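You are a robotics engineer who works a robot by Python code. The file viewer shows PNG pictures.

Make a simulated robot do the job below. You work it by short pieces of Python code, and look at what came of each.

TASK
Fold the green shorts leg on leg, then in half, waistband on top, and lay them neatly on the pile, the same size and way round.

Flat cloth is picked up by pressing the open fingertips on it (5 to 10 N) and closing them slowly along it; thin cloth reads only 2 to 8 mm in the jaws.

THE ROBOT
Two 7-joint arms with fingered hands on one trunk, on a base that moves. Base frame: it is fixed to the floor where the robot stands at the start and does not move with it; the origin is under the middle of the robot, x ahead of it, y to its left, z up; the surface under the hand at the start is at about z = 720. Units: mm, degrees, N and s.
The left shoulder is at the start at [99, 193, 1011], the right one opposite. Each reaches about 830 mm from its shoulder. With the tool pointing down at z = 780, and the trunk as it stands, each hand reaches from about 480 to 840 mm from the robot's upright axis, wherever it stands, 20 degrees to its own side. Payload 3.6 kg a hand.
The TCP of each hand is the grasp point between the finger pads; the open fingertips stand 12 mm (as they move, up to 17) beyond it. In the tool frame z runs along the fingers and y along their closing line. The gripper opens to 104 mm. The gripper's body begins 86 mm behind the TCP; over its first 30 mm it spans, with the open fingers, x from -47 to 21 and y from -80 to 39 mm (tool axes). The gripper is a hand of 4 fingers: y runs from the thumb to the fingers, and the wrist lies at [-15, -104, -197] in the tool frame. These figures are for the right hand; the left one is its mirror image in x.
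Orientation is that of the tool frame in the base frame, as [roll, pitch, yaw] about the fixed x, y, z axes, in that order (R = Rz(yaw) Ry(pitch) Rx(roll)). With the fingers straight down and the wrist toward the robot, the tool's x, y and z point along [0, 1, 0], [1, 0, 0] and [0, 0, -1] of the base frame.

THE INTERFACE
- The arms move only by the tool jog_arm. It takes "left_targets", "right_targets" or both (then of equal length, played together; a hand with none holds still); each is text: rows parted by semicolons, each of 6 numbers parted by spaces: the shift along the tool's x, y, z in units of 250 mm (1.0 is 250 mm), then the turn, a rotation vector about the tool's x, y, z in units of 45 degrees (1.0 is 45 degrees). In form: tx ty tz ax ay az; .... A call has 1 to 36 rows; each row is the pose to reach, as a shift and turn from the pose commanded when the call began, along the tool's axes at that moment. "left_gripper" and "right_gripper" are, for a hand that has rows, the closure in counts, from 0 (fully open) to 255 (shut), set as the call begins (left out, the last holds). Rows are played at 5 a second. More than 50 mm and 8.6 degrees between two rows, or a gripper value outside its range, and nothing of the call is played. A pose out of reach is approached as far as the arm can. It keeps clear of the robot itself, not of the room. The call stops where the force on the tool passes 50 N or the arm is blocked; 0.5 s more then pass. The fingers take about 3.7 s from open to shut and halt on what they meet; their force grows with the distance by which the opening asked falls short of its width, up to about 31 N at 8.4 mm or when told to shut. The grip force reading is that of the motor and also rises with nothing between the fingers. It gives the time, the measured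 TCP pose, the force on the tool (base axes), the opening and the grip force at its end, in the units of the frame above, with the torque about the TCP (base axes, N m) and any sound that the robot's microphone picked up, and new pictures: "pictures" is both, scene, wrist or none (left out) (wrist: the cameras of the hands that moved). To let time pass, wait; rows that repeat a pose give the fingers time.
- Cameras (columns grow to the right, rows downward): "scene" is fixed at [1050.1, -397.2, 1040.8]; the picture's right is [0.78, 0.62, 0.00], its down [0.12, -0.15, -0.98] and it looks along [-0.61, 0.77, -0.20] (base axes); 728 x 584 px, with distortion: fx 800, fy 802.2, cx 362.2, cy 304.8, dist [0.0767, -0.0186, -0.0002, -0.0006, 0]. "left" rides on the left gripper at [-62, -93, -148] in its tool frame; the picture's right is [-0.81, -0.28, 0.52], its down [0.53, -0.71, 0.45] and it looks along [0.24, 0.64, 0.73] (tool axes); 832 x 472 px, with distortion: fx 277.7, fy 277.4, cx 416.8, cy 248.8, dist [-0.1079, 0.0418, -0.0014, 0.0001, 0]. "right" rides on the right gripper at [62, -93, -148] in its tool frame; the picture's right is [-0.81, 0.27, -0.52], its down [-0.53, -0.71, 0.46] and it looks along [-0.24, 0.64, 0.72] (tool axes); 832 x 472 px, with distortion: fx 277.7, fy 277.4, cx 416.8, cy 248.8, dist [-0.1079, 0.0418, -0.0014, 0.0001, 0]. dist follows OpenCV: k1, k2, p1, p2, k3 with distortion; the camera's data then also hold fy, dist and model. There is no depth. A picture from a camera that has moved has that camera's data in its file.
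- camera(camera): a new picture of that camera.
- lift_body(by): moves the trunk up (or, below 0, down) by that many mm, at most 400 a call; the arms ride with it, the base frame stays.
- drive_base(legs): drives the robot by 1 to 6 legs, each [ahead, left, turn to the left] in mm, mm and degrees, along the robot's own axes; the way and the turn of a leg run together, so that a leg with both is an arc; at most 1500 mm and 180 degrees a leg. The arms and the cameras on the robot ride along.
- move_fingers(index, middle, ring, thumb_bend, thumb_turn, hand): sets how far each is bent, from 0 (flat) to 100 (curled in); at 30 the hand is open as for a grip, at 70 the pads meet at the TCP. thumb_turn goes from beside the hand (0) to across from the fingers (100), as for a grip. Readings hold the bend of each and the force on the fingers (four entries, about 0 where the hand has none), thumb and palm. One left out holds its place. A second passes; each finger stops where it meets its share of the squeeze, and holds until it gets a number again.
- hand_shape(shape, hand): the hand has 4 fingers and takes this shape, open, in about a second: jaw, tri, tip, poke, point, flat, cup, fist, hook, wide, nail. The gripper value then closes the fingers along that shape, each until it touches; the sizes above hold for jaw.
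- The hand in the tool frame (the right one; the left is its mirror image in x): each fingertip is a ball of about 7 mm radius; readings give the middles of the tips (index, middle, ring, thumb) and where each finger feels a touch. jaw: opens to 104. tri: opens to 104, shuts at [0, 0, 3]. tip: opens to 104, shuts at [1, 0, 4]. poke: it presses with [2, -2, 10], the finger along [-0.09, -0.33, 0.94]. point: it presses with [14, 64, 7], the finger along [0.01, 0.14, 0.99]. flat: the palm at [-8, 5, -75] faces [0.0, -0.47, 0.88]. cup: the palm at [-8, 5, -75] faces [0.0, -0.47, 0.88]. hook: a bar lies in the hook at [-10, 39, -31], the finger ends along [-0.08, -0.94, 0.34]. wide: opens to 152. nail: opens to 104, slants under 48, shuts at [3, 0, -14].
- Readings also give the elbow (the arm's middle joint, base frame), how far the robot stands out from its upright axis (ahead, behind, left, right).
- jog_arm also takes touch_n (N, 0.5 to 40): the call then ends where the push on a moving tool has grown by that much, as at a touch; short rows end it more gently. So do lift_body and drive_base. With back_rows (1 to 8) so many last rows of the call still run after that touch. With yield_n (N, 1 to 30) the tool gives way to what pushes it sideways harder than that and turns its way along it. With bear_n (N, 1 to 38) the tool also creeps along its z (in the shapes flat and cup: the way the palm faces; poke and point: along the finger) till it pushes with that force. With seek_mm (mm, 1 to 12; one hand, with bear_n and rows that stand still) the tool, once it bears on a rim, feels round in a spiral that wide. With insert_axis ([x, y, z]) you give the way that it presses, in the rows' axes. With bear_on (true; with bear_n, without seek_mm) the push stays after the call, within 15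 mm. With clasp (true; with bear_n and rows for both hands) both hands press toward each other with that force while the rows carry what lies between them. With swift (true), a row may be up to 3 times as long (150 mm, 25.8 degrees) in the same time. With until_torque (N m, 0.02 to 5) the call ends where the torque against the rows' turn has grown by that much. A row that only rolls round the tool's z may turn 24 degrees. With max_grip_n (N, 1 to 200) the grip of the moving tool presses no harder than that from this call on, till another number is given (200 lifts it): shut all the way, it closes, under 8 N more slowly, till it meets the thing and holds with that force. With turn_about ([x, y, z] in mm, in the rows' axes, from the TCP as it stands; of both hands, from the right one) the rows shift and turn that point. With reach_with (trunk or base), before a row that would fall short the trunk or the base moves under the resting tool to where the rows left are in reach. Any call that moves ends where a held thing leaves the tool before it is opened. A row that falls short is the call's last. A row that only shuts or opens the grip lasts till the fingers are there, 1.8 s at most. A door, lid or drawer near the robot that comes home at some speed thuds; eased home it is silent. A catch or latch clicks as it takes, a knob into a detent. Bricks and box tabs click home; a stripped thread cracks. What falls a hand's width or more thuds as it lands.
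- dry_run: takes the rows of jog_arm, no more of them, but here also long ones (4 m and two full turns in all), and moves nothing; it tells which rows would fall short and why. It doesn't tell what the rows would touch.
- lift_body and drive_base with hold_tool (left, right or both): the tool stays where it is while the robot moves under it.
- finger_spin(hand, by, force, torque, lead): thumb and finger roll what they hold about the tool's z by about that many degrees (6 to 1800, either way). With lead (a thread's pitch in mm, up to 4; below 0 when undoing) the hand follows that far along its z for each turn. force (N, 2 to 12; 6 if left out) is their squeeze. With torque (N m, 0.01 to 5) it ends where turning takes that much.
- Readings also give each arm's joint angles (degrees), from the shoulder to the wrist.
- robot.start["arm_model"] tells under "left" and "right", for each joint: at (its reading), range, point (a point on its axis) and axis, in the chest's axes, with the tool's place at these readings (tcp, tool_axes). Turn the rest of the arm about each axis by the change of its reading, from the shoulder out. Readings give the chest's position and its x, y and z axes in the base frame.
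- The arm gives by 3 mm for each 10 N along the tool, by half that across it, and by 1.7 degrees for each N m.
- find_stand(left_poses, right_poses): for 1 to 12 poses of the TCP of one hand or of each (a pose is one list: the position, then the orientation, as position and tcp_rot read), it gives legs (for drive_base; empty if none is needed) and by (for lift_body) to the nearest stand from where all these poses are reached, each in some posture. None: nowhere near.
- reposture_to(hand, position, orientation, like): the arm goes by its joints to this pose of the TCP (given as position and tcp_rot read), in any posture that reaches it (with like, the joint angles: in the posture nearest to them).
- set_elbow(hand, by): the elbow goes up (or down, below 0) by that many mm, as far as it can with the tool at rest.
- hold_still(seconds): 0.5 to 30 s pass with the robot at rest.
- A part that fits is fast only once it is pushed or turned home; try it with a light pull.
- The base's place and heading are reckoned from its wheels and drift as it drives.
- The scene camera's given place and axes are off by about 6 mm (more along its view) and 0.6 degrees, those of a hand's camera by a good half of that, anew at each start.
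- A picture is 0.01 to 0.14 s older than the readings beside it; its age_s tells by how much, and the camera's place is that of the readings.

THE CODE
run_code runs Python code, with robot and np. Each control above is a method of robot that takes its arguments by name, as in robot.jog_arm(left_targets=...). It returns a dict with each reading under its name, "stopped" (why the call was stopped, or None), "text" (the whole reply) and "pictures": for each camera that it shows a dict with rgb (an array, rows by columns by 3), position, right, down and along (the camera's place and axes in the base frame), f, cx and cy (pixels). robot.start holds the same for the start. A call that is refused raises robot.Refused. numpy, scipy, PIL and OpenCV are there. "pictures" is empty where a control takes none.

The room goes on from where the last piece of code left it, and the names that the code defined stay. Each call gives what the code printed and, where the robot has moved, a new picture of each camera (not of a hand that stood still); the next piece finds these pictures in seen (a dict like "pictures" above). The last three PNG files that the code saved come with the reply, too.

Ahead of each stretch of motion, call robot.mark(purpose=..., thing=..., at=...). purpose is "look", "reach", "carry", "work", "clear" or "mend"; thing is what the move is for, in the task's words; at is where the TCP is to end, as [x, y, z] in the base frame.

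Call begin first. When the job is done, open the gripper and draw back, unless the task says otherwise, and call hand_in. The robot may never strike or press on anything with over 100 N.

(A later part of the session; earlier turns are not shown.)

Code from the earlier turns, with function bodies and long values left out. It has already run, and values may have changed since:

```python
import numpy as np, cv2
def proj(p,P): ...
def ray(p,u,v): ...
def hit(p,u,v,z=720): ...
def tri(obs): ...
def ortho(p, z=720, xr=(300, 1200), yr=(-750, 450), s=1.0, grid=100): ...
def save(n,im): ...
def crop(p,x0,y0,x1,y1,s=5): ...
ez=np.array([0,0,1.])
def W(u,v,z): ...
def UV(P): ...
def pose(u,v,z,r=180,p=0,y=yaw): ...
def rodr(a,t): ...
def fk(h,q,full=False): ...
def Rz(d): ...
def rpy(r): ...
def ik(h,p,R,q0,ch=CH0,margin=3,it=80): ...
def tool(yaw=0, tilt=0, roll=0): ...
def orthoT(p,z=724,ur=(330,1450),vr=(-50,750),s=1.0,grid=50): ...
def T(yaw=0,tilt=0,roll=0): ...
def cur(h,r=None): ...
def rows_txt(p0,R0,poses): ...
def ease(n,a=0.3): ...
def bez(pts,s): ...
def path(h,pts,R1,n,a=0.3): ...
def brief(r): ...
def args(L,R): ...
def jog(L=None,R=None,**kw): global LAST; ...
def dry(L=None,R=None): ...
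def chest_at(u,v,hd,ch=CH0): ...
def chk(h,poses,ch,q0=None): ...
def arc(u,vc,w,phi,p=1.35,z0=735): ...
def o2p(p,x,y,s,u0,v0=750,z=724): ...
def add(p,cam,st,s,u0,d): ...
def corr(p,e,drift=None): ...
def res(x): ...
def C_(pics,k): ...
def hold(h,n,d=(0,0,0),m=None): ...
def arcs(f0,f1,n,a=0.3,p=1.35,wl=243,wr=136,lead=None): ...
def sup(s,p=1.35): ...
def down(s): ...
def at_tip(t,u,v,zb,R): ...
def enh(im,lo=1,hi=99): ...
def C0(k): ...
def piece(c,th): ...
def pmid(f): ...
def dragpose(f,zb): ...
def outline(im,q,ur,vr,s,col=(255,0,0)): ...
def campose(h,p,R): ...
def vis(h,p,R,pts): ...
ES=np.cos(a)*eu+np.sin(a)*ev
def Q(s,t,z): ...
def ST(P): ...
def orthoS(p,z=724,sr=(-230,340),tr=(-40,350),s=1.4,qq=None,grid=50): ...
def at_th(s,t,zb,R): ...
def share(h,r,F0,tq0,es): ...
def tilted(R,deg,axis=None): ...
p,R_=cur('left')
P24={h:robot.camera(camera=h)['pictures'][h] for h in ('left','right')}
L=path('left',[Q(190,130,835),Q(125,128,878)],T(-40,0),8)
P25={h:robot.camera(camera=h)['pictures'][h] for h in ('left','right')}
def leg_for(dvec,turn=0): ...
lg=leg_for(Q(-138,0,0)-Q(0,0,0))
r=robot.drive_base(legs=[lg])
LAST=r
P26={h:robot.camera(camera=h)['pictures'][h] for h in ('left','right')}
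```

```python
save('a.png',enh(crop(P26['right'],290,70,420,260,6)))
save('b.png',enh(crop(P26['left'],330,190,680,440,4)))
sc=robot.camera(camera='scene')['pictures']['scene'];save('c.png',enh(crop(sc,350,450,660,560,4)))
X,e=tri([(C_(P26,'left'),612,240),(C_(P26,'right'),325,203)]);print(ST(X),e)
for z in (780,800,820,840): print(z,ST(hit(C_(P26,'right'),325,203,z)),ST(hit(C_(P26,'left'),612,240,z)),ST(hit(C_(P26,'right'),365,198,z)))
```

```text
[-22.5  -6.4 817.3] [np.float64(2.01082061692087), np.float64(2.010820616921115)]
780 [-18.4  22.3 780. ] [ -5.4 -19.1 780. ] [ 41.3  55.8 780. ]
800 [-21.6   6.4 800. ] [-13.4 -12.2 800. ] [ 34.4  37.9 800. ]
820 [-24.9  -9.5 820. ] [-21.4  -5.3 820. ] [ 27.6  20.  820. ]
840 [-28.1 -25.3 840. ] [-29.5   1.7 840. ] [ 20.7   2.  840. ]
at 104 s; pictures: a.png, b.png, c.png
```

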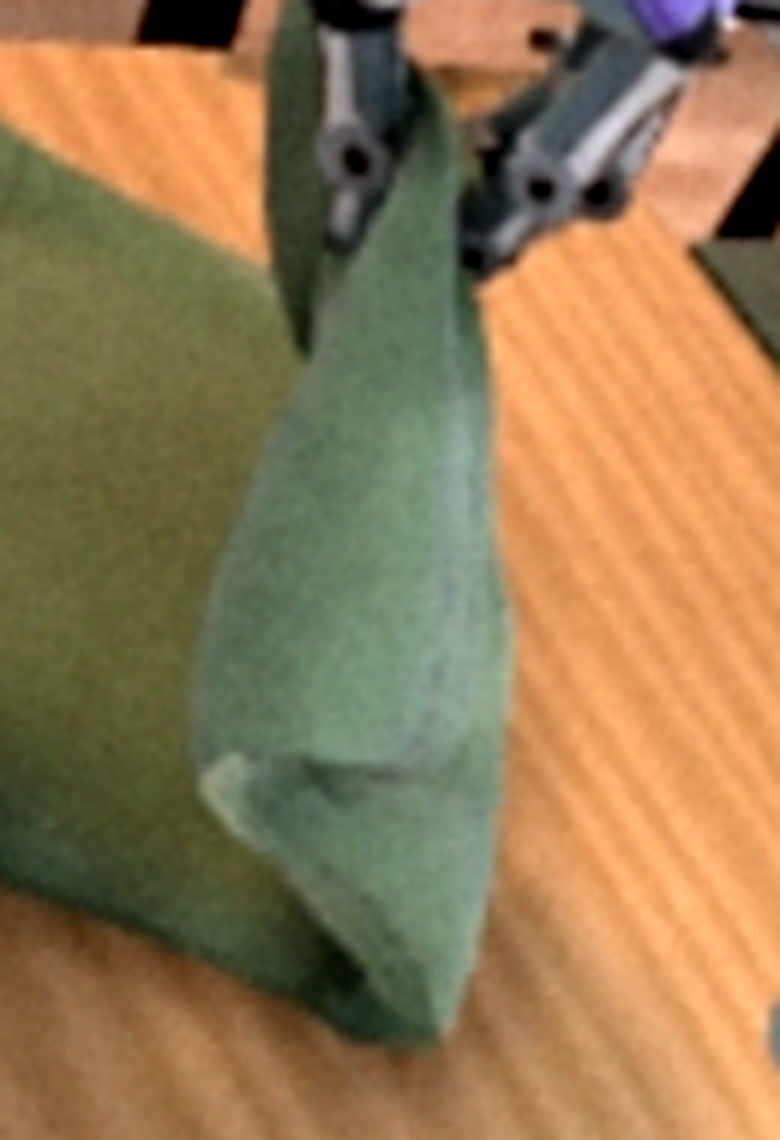

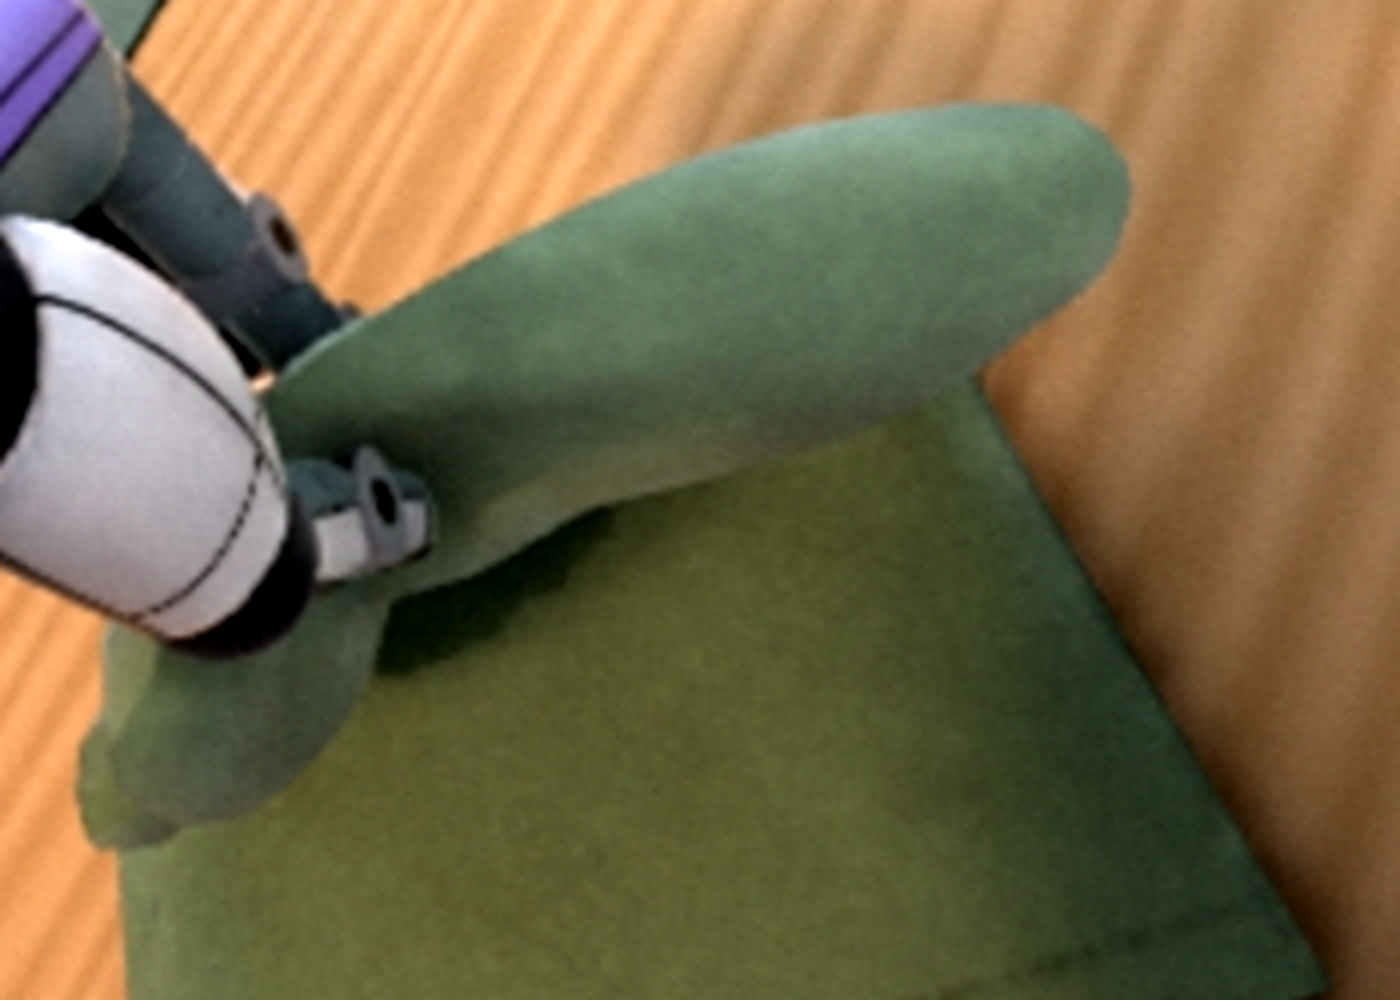

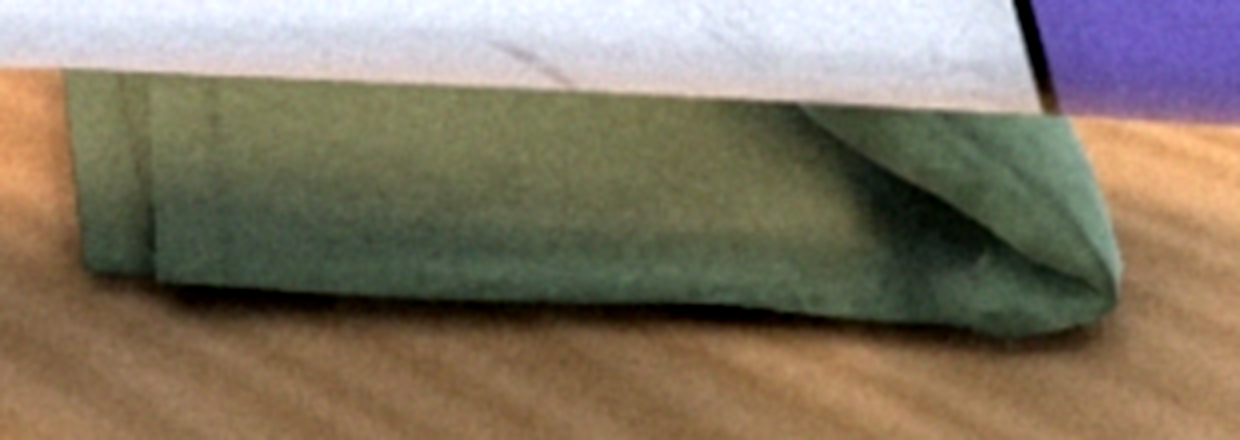

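```python
L=path('left',[Q(-75,128,845),Q(-108,128,765)],T(-55,32),11)
d=dry(L,None)
chk('left',L[::3]+L[-1:],chest_at(675.5,-248.6,81.4))
if 'every row' in d['text']:
    robot.mark(purpose='work',thing='green shorts, fold in half',at=[float(x) for x in L[-1][0]])
    r=jog(L,None)
    def look3():
        P={h:robot.camera(camera=h)['pictures'][h] for h in ('left','right')}
        save('a.png',enh(crop(P['right'],150,40,450,290,4.5)))
        save('c.png',np.vstack([orthoS(C_(P,h),z=728,s=1.7,sr=(-300,200)) for h in ('right','left')]));return P
    P27=look3()
```

```text
every row is in reach
left fingertips at the last pose, as now bent (base frame): [[642.0, 203.0, 765.0], [633.0, 216.0, 764.0], [619.0, 230.0, 765.0], [626.0, 199.0, 758.0]]
left [654. 366. 877.] err 0.1 [122.  31. -70.  92.  73. -72.  20.] [349. 133. 993.]
left [632. 339. 852.] err 0.0 [113.  43. -68. 106.  70. -60.  19.] [293.  95. 961.]
left [608. 311. 806.] err 0.1 [ 99.  56. -67. 115.  68. -37.  10.] [242.  32. 927.]
left [595. 295. 768.] err 0.1 [ 91.  61. -71. 115.  80. -17. -11.] [223.  -2. 917.]
left [595. 295. 765.] err 0.1 [ 91.  62. -72. 114.  82. -16. -14.] [222.  -4. 916.]
t 106.7 stopped None {"left joints allow a turn about the tool's z of": [0.0, 0.0]}
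left uvz [593.9 294.5 764.8] rot [147.9, -0.1, 116.7] F [0.5, -0.5, -0.1] gap 0.0 grip 30.8 ff [0.0, 0.1, 0.0, 0.0, 0.0, 0.0]
   q [90.1, 61.5, -71.3, 113.8, 83.4, -15.2, -15.8] elbow [223.  -5. 918.] tips [[-6.4, 7.1, 5.8], [9.7, 4.6, 4.4], [27.6, 0.0, 0.5], [-3.2, -9.2, 1.9]]
right uvz [910.8 195.7 959.6] rot [-179.3, 0.0, -160.0] F [0.1, -0.5, -0.1] gap 99.2 grip 0.1 ff [0.1, 0.0, 0.0, 0.1, 0.1, 0.0]
   q [152.2, 78.5, -86.5, 127.4, -82.6, 75.4, -156.5] elbow [1169.  -73. 1055.] tips [[6.1, 58.9, 3.6], [-11.2, 59.2, 4.7], [-27.6, 60.1, 0.1], [0.0, -59.6, 1.9]]
base uv [ 675.2 -248.9] 81.4 chest [ 676.2 -167.4 1027.2] out [580.0, 290.0, 520.0, 560.0]
at 107 s; pictures: scene, left, a.png, c.png
```

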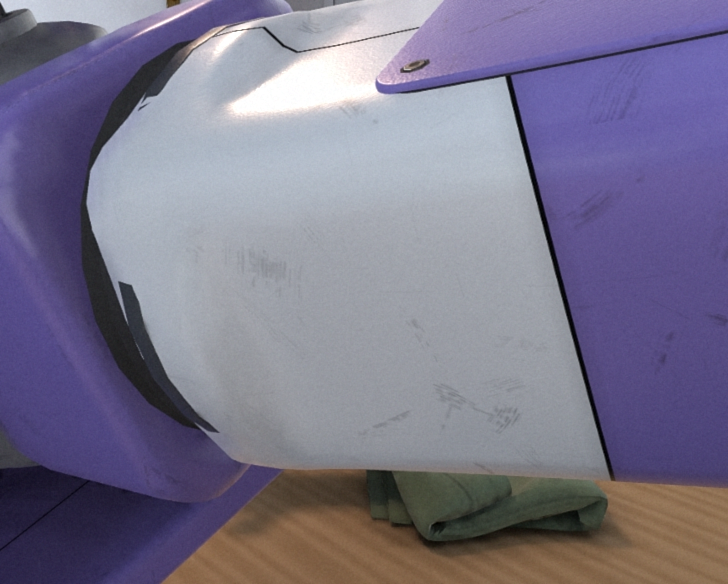

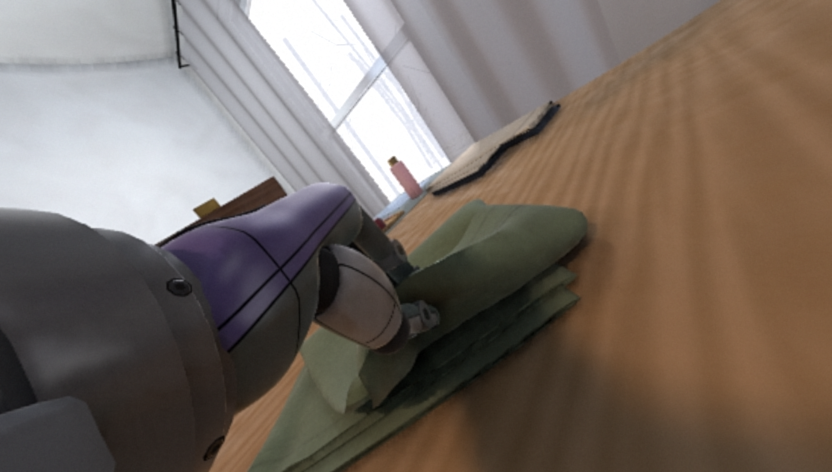

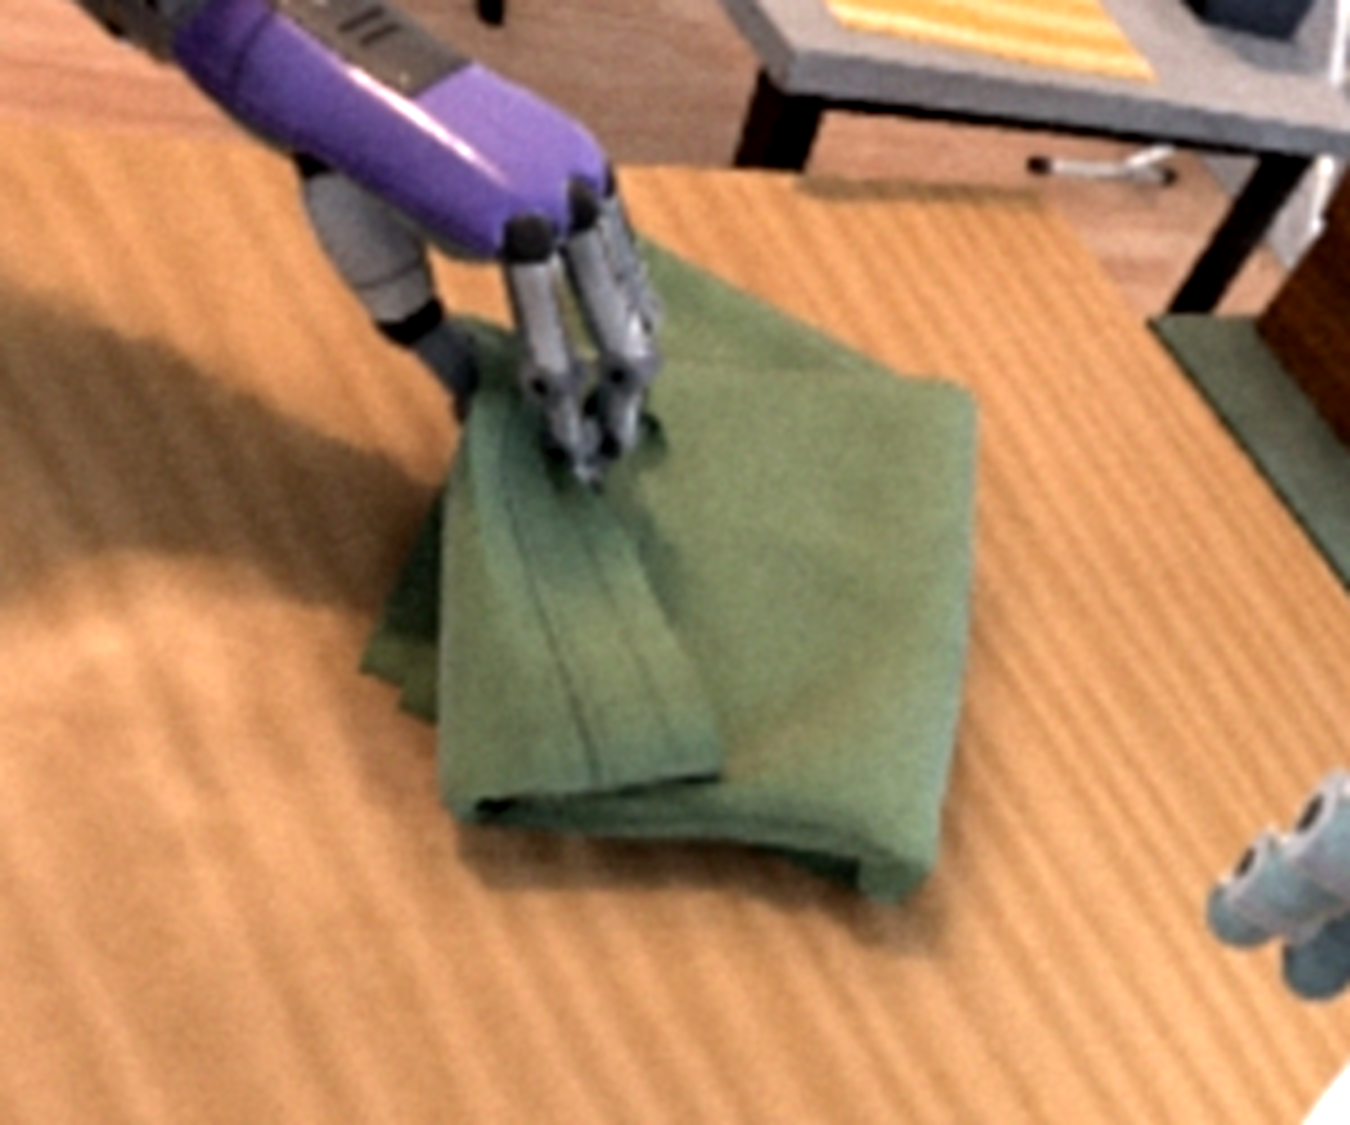

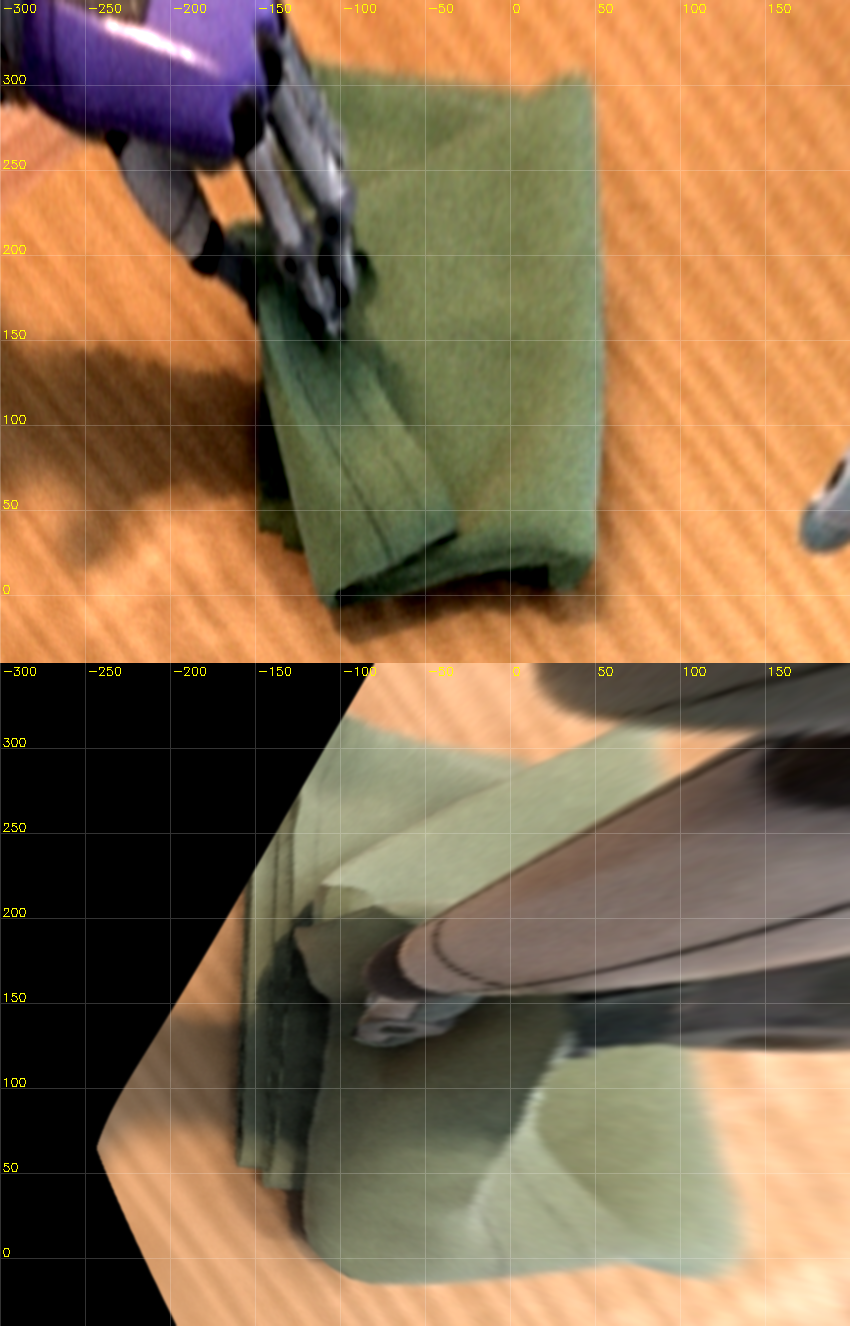

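```python
L=[(Q(-108,133,762),T(-51,28)),(Q(-108,138,759),T(-47,24)),(Q(-108,140,757),T(-45,21))]
robot.mark(purpose='work',thing='green shorts, fold in half',at=[float(x) for x in L[-1][0]])
r=jog(L,None)
p,R_=cur('left')
L=[(p,R_)]*3+path('left',[Q(-115,140,810),Q(-85,115,850)],T(-35,-12),9)
d=dry(L,None)
if 'every row' in d['text']:
    robot.mark(purpose='clear',thing='green shorts',at=[float(x) for x in L[-1][0]])
    r=jog(L,None,left_gripper=0);P28=look3()
```

```text
t 108.0 stopped None {"left joints allow a turn about the tool's z of": [10.0, -140.0]}
left uvz [585.3 302.2 757.2] rot [158.9, -0.1, 126.5] F [0.8, -1.0, -0.1] gap 0.0 grip 30.9 ff [0.1, 0.0, 0.0, 0.1, 0.1, 0.0]
   q [88.4, 57.6, -64.6, 117.2, 53.7, -34.8, 17.6] elbow [235.   6. 907.] tips [[-6.4, 7.1, 5.8], [10.9, 4.0, 3.7], [27.6, 0.0, 0.5], [-3.2, -9.2, 1.9]]
right uvz [910.8 195.6 959.6] rot [-179.3, 0.0, -160.0] F [-0.2, -0.3, -0.2] gap 99.2 grip 0.0 ff [0.0, 0.0, 0.0, 0.0, 0.1, 0.0]
   q [152.2, 78.5, -86.5, 127.4, -82.6, 75.4, -156.5] elbow [1169.  -73. 1055.] tips [[6.1, 58.9, 3.6], [-11.2, 59.2, 4.7], [-27.6, 60.1, 0.1], [0.0, -59.6, 1.9]]
base uv [ 675.2 -248.9] 81.4 chest [ 676.3 -167.5 1027.2] out [600.0, 290.0, 520.0, 560.0]
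every row is in reach
left fingertips at the last pose, as now bent (base frame): [[667.0, 211.0, 842.0], [651.0, 220.0, 845.0], [637.0, 230.0, 850.0], [653.0, 201.0, 850.0]]
t 111.6 stopped None {"left joints allow a turn about the tool's z of": [100.0, -150.0]}
left uvz [619.8 304.  850.4] rot [-167.6, 0.2, 136.4] F [-0.5, 0.2, -0.4] gap 101.0 grip 0.1 ff [0.0, 0.1, 0.0, 0.0, 0.0, 0.0]
   q [117.5, 33.6, -68.0, 101.0, 73.0, -86.2, 28.8] elbow [335. 123. 980.] tips [[-5.5, 57.4, 2.8], [11.5, 59.1, 3.5], [27.6, 59.9, 0.2], [-0.6, -59.6, 2.4]]
right uvz [910.7 195.6 959.6] rot [-179.3, 0.0, -160.0] F [-0.3, -0.3, 0.0] gap 99.2 grip 0.1 ff [0.1, 0.0, 0.0, 0.1, 0.0, 0.1]
   q [152.2, 78.5, -86.5, 127.4, -82.6, 75.4, -156.5] elbow [1169.  -73. 1055.] tips [[6.1, 58.9, 3.6], [-11.2, 59.2, 4.7], [-27.6, 60.1, 0.1], [0.0, -59.6, 1.9]]
base uv [ 675.2 -248.9] 81.4 chest [ 676.2 -167.5 1027.2] out [640.0, 290.0, 420.0, 560.0]
at 112 s; pictures: scene, left, a.png, c.png
```

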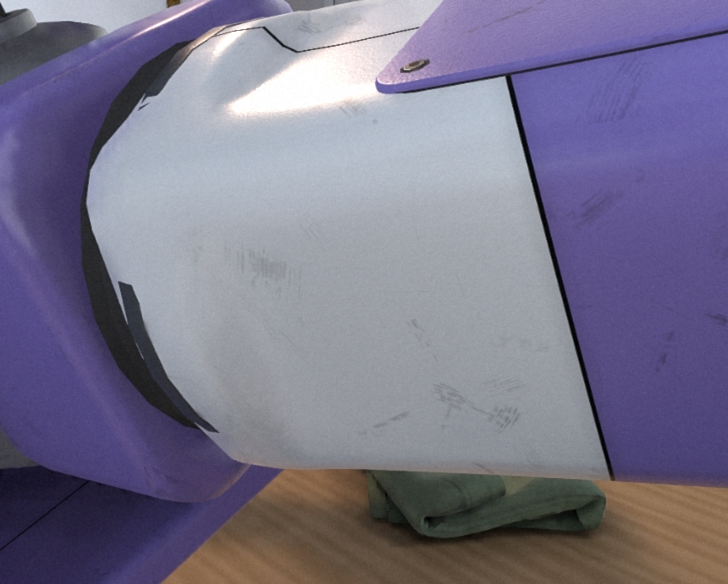

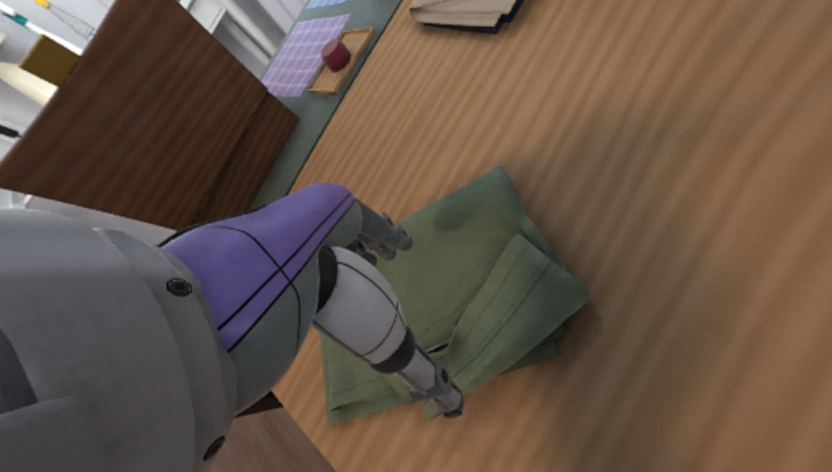

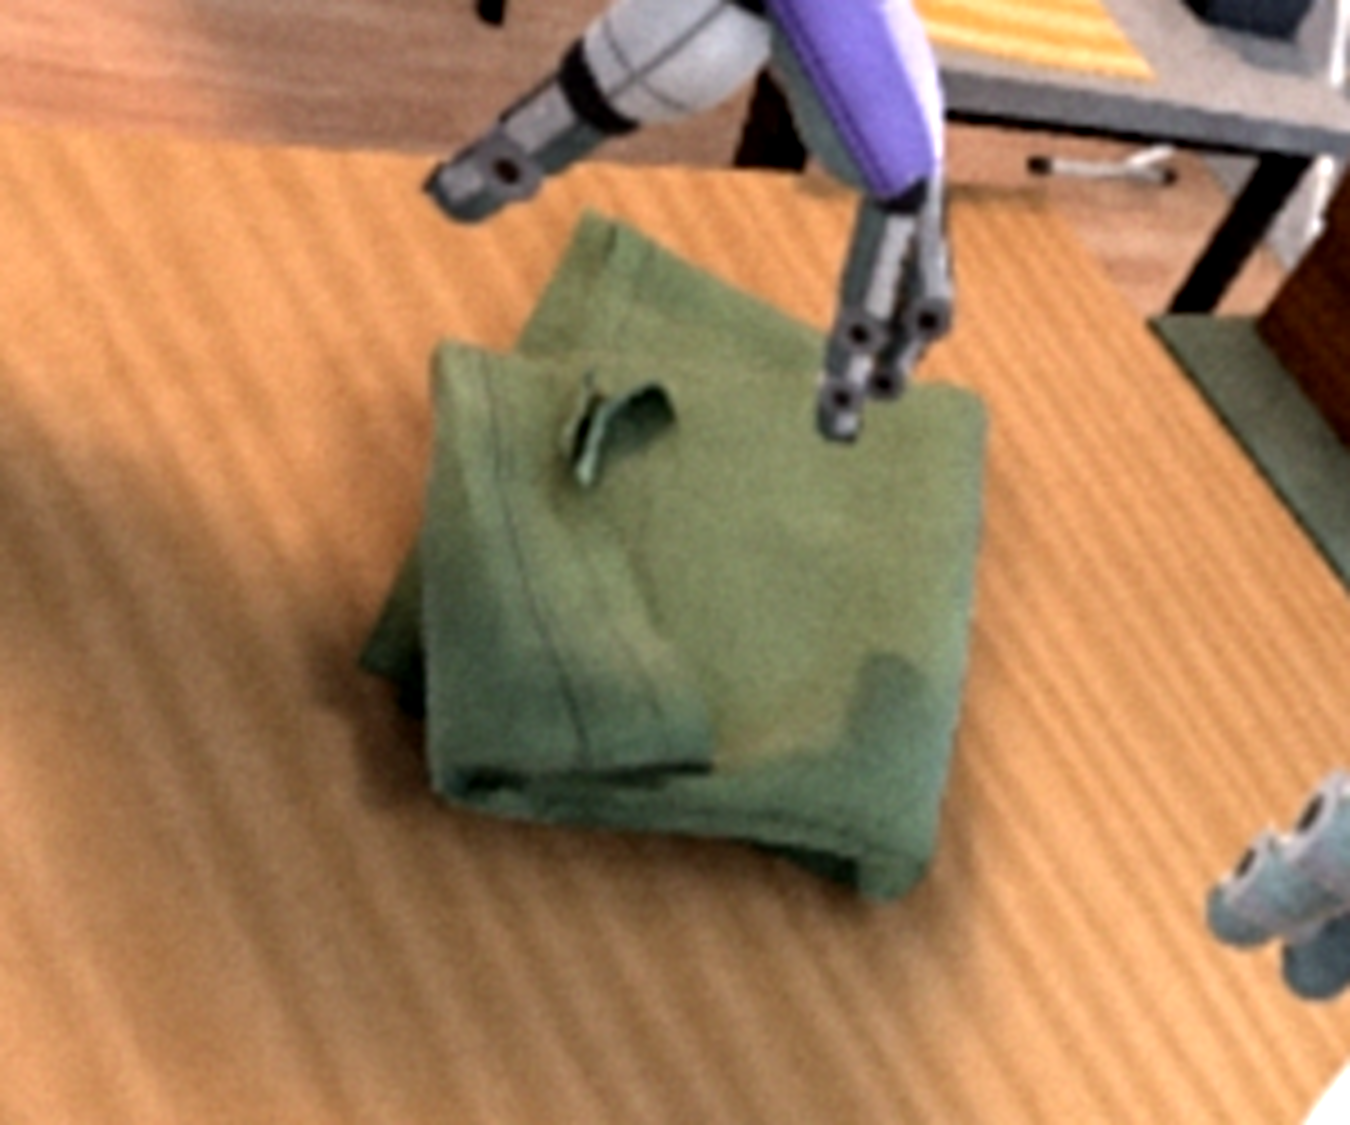

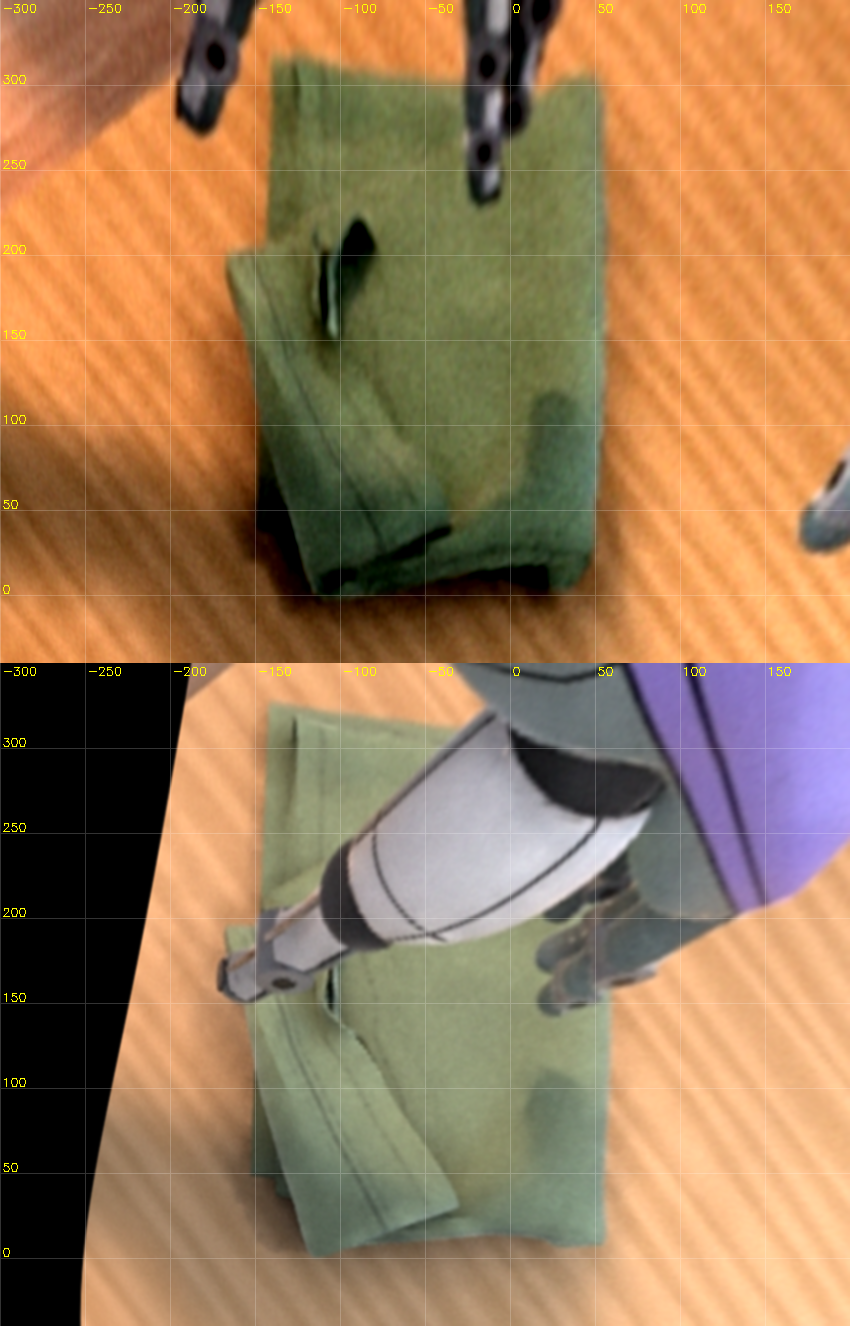

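```python
tipM=np.array([11.5,59.1,3.5])
def at_f(s,t,zb,R,tip=tipM): return (Q(s,t,zb+7)-R@tip,R)
Rb=T(-27,-28)
g=at_f(-32,103,733,Rb)
La=path('left',[g[0]+50*ez+8*ES,g[0]],Rb,8)
way=[(-40,101,732.5),(-55,98,732.5),(-72,94,732.5),(-88,90,733),(-103,87,738),(-116,84,747),(-129,81,755),(-144,77,758),(-160,73,756),(-177,69,751),(-194,65,746),(-210,61,743),(-222,58,743)]
Lb=[at_f(*w,T(-27,-28+8*i/12)) for i,w in enumerate(way)]
d=dry(La+Lb,None)
chB=chest_at(675.2,-248.9,81.4)
chk('left',[g]+Lb[::4],chB)
```

```text
every row is in reach
left fingertips at the last pose, as now bent (base frame): [[607.0, 65.0, 750.0], [594.0, 76.0, 749.0], [581.0, 88.0, 752.0], [539.0, -20.0, 790.0]]
left [650. 286. 771.] err 0.0 [115.  22. -75.  89.  73. -92.  37.] [392. 145. 953.]
left [646. 279. 770.] err 0.1 [114.  23. -75.  91.  73. -93.  38.] [385. 142. 951.]
left [616. 221. 773.] err 0.0 [112.  34. -74. 112.  72. -93.  47.] [332. 117. 946.]
left [589. 167. 789.] err 0.1 [111.  43. -72. 128.  73. -94.  54.] [291.  91. 950.]
left [560. 109. 774.] err 8.6 [109.  52. -74. 141.  71. -91.  58.] [253.  55. 951.]
at 112 s; pictures: scene
```

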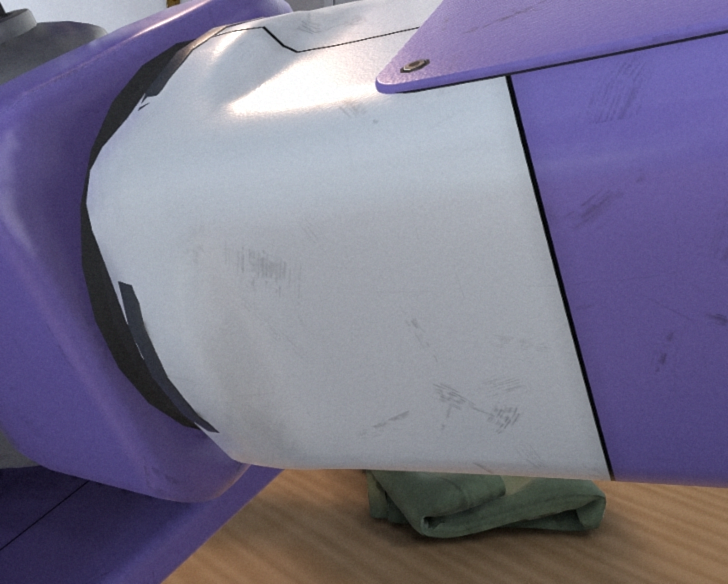

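```python
robot.mark(purpose='mend',thing='green shorts, turned-back waistband',at=[float(x) for x in Lb[-1][0]])
r=jog(La,None)
p,R_=cur('left');print([ST(p+R_@np.array(t)) for t in LAST['left_fingertips']])
if LAST['left_contact_force'][2]<0.8:
    r=jog(Lb[:5],None)
    p,R_=cur('left');print([ST(p+R_@np.array(t)) for t in LAST['left_fingertips']])
P29=look3()
```

```text
t 113.6 stopped None {"left joints allow a turn about the tool's z of": [90.0, -110.0]}
left uvz [650.5 286.9 770.4] rot [-152.3, 0.0, 144.9] F [-0.5, 0.2, 0.1] gap 101.0 grip 0.0 ff [0.1, 0.2, 0.1, 0.0, 0.0, 0.0]
   q [114.0, 22.5, -75.6, 88.8, 71.9, -91.5, 36.9] elbow [392. 143. 955.] tips [[-5.5, 57.4, 2.8], [11.5, 59.1, 3.5], [27.6, 59.9, 0.2], [-0.6, -59.6, 2.4]]
right uvz [910.8 195.6 959.6] rot [-179.3, 0.0, -160.0] F [-0.1, -0.6, -0.1] gap 99.2 grip 0.1 ff [0.1, 0.0, 0.0, 0.0, 0.1, 0.1]
   q [152.0, 78.5, -86.6, 127.4, -82.7, 75.2, -156.5] elbow [1169.  -73. 1056.] tips [[6.1, 58.9, 3.6], [-11.2, 59.2, 4.7], [-27.6, 60.1, 0.1], [0.0, -59.6, 1.9]]
base uv [ 675.2 -248.9] 81.4 chest [ 676.3 -167.7 1028.2] out [620.0, 290.0, 360.0, 560.0]
[array([-28.4,  86.3, 741.2]), array([-31.2, 103.1, 739.8]), array([-32.7, 119.3, 742.4]), array([-130.2,   67.3,  796. ])]
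t 115.0 stopped None {"left joints allow a turn about the tool's z of": [130.0, -150.0]}
left uvz [615.2 220.5 773.5] rot [-154.5, 0.1, 144.2] F [0.0, 0.4, -0.2] gap 97.9 grip 0.1 ff [0.0, 0.1, 0.0, 0.0, 0.0, 0.0]
   q [111.7, 34.6, -74.9, 111.3, 72.0, -92.2, 46.2] elbow [331. 116. 950.] tips [[-5.5, 57.4, 2.8], [11.5, 59.1, 3.5], [27.6, 59.9, 0.2], [-0.6, -59.6, 2.4]]
right uvz [910.9 195.7 959.6] rot [-179.3, -0.1, -160.0] F [-0.2, -0.2, 0.2] gap 99.2 grip 0.0 ff [0.0, 0.0, 0.1, 0.0, 0.1, 0.0]
   q [152.1, 78.5, -86.5, 127.4, -82.6, 75.3, -156.5] elbow [1169.  -73. 1055.] tips [[6.1, 58.9, 3.6], [-11.2, 59.2, 4.7], [-27.6, 60.1, 0.1], [0.0, -59.6, 1.9]]
base uv [ 675.2 -248.9] 81.4 chest [ 676.3 -167.5 1027.6] out [560.0, 290.0, 410.0, 560.0]
[array([-100.8,   70.2,  746.3]), array([-103.3,   87.1,  744.9]), array([-104.7,  103.3,  747.5]), array([-204.8,   52.1,  797. ])]
at 115 s; pictures: scene, left, a.png, c.png
```

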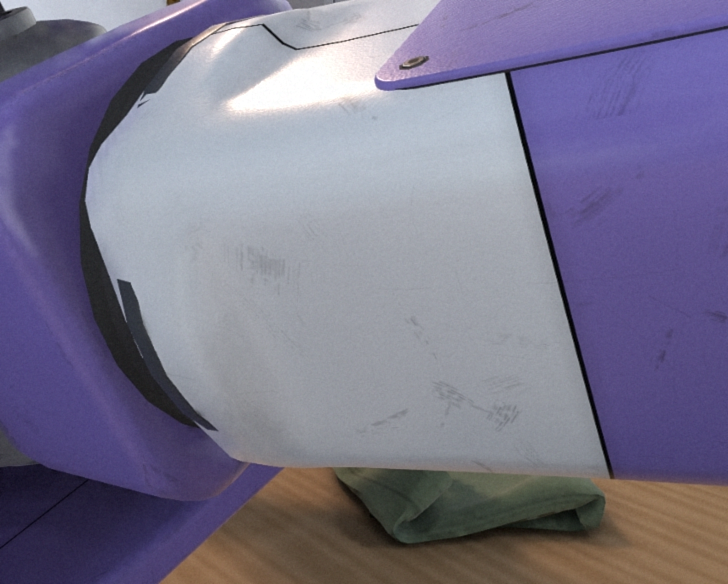

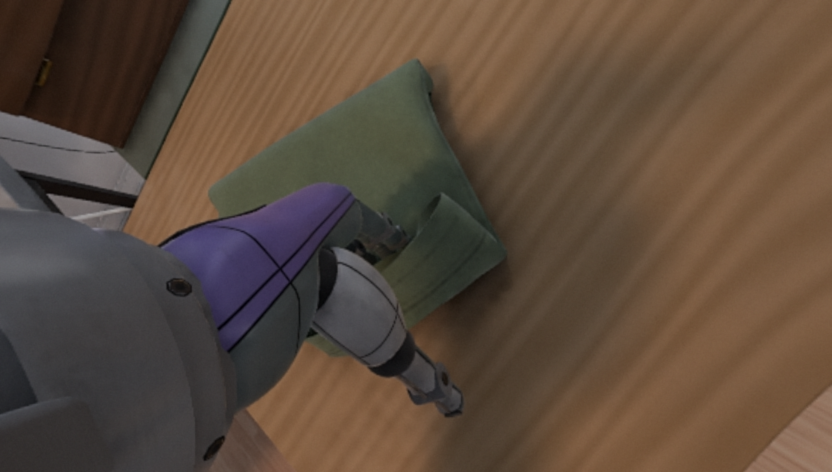

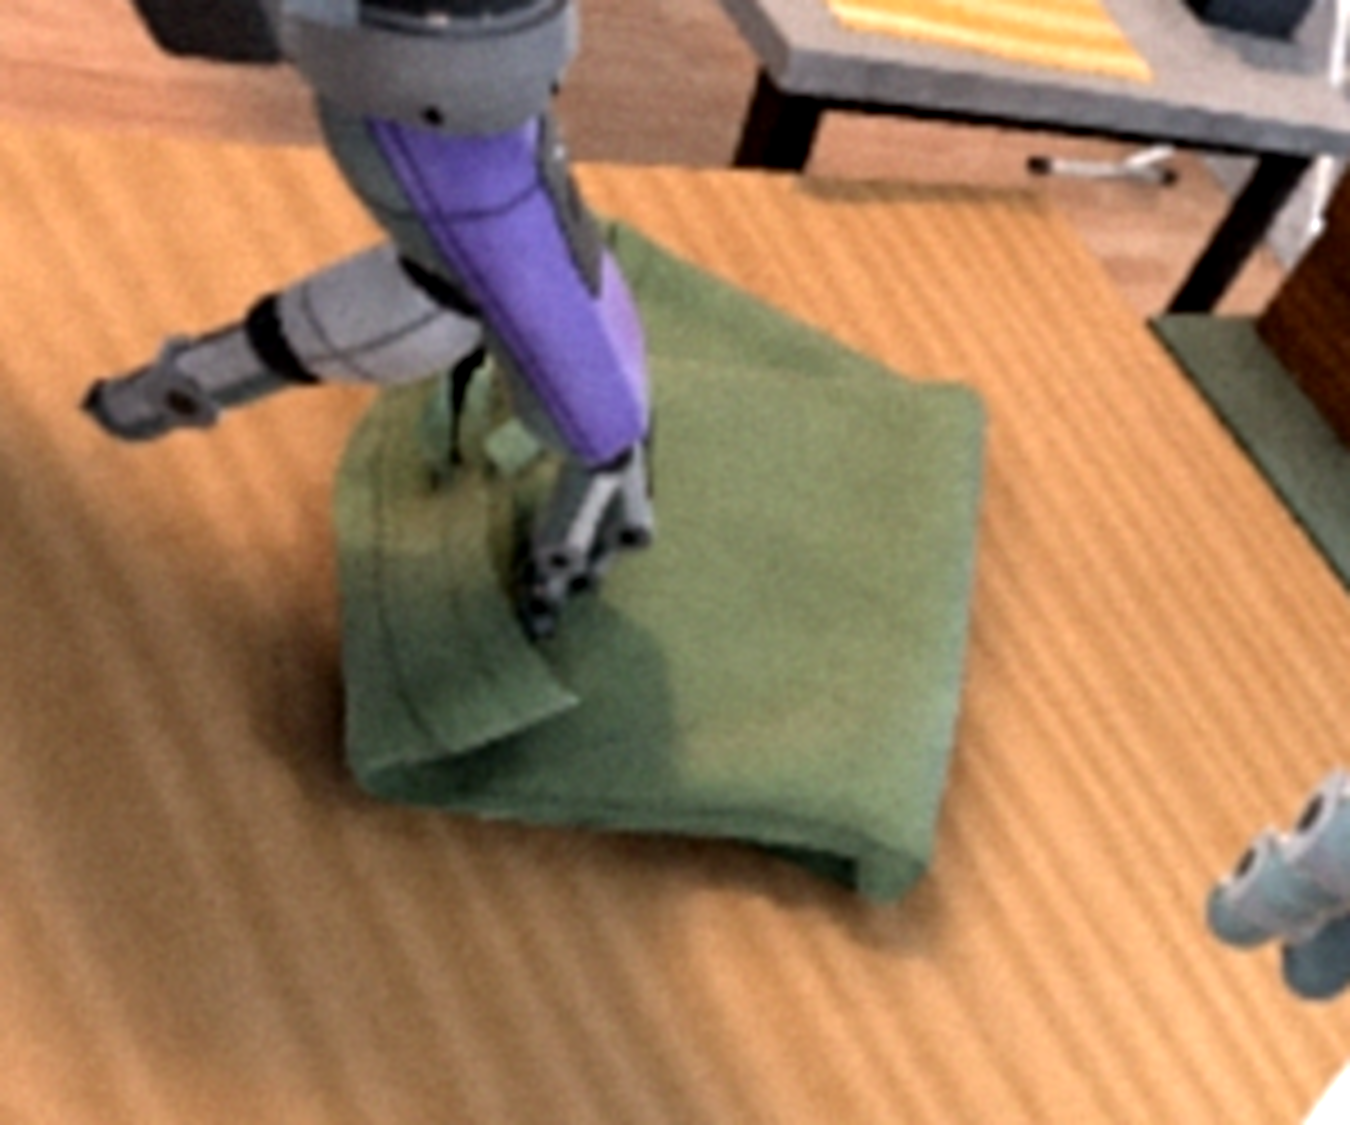

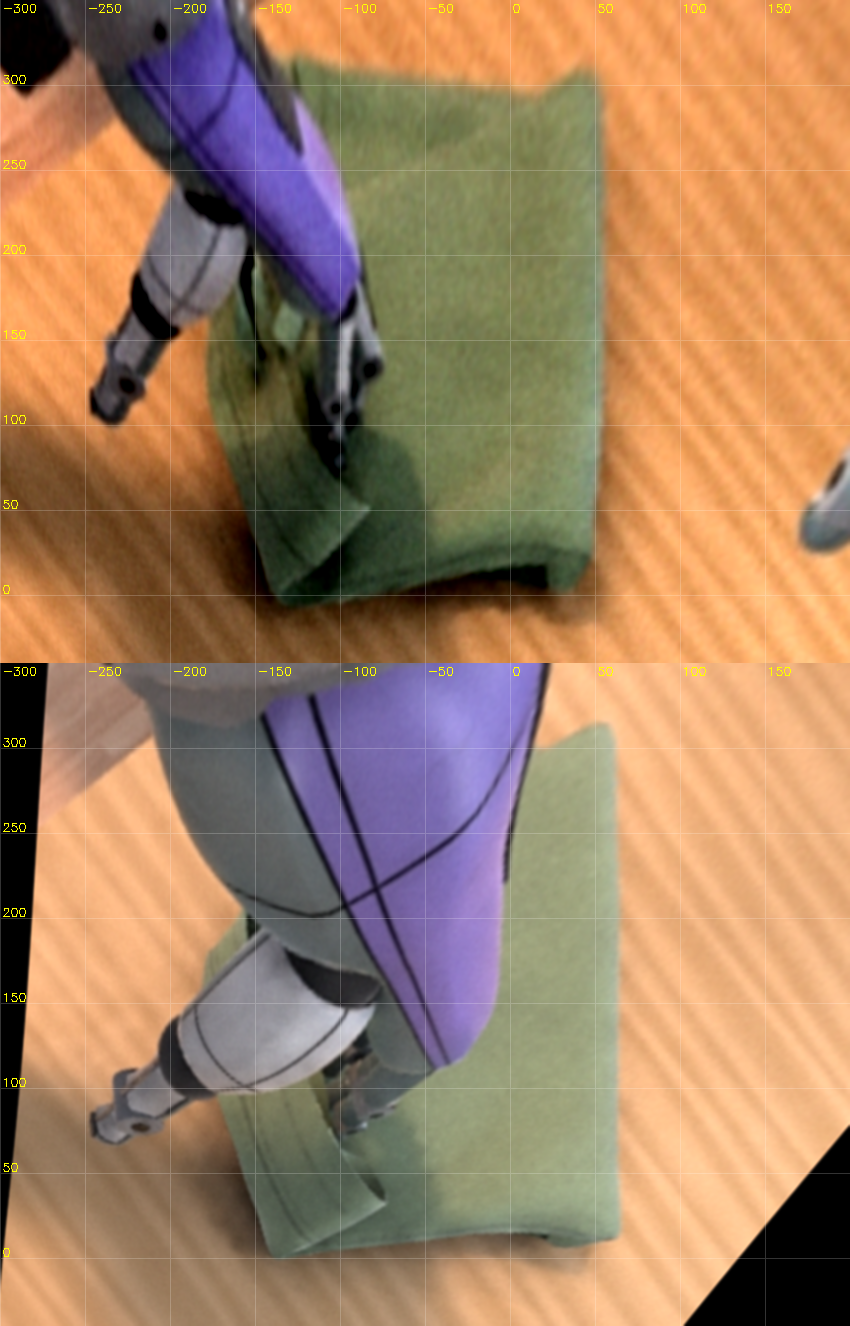

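```python
look3()
print(LAST['text'])
```

```text
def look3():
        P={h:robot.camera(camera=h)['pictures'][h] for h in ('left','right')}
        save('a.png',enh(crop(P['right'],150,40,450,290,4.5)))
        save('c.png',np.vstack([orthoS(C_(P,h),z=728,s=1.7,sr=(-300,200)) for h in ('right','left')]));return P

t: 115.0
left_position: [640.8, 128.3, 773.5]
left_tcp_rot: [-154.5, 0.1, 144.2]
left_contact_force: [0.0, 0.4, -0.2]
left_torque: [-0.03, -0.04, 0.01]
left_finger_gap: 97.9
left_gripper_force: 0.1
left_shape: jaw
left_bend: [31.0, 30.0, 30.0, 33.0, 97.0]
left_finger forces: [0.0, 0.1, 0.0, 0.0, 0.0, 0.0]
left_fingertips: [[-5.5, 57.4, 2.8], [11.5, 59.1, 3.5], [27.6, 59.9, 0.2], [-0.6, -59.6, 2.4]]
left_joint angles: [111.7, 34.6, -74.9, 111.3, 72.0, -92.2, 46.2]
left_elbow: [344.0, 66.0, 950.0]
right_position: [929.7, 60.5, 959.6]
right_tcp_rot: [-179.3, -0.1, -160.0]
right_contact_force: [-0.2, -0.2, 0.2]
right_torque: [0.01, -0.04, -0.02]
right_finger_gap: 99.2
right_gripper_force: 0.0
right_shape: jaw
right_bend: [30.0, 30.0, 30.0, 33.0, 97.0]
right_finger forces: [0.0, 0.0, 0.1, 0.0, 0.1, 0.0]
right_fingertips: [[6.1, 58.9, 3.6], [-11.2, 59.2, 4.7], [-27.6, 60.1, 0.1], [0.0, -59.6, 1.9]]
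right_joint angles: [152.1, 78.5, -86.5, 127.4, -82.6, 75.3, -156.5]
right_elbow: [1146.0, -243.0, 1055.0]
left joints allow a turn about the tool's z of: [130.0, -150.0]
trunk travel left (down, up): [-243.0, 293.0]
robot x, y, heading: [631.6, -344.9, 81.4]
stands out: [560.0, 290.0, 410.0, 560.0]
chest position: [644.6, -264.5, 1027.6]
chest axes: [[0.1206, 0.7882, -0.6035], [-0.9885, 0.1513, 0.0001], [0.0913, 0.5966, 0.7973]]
at 118 s; pictures: a.png, c.png
```

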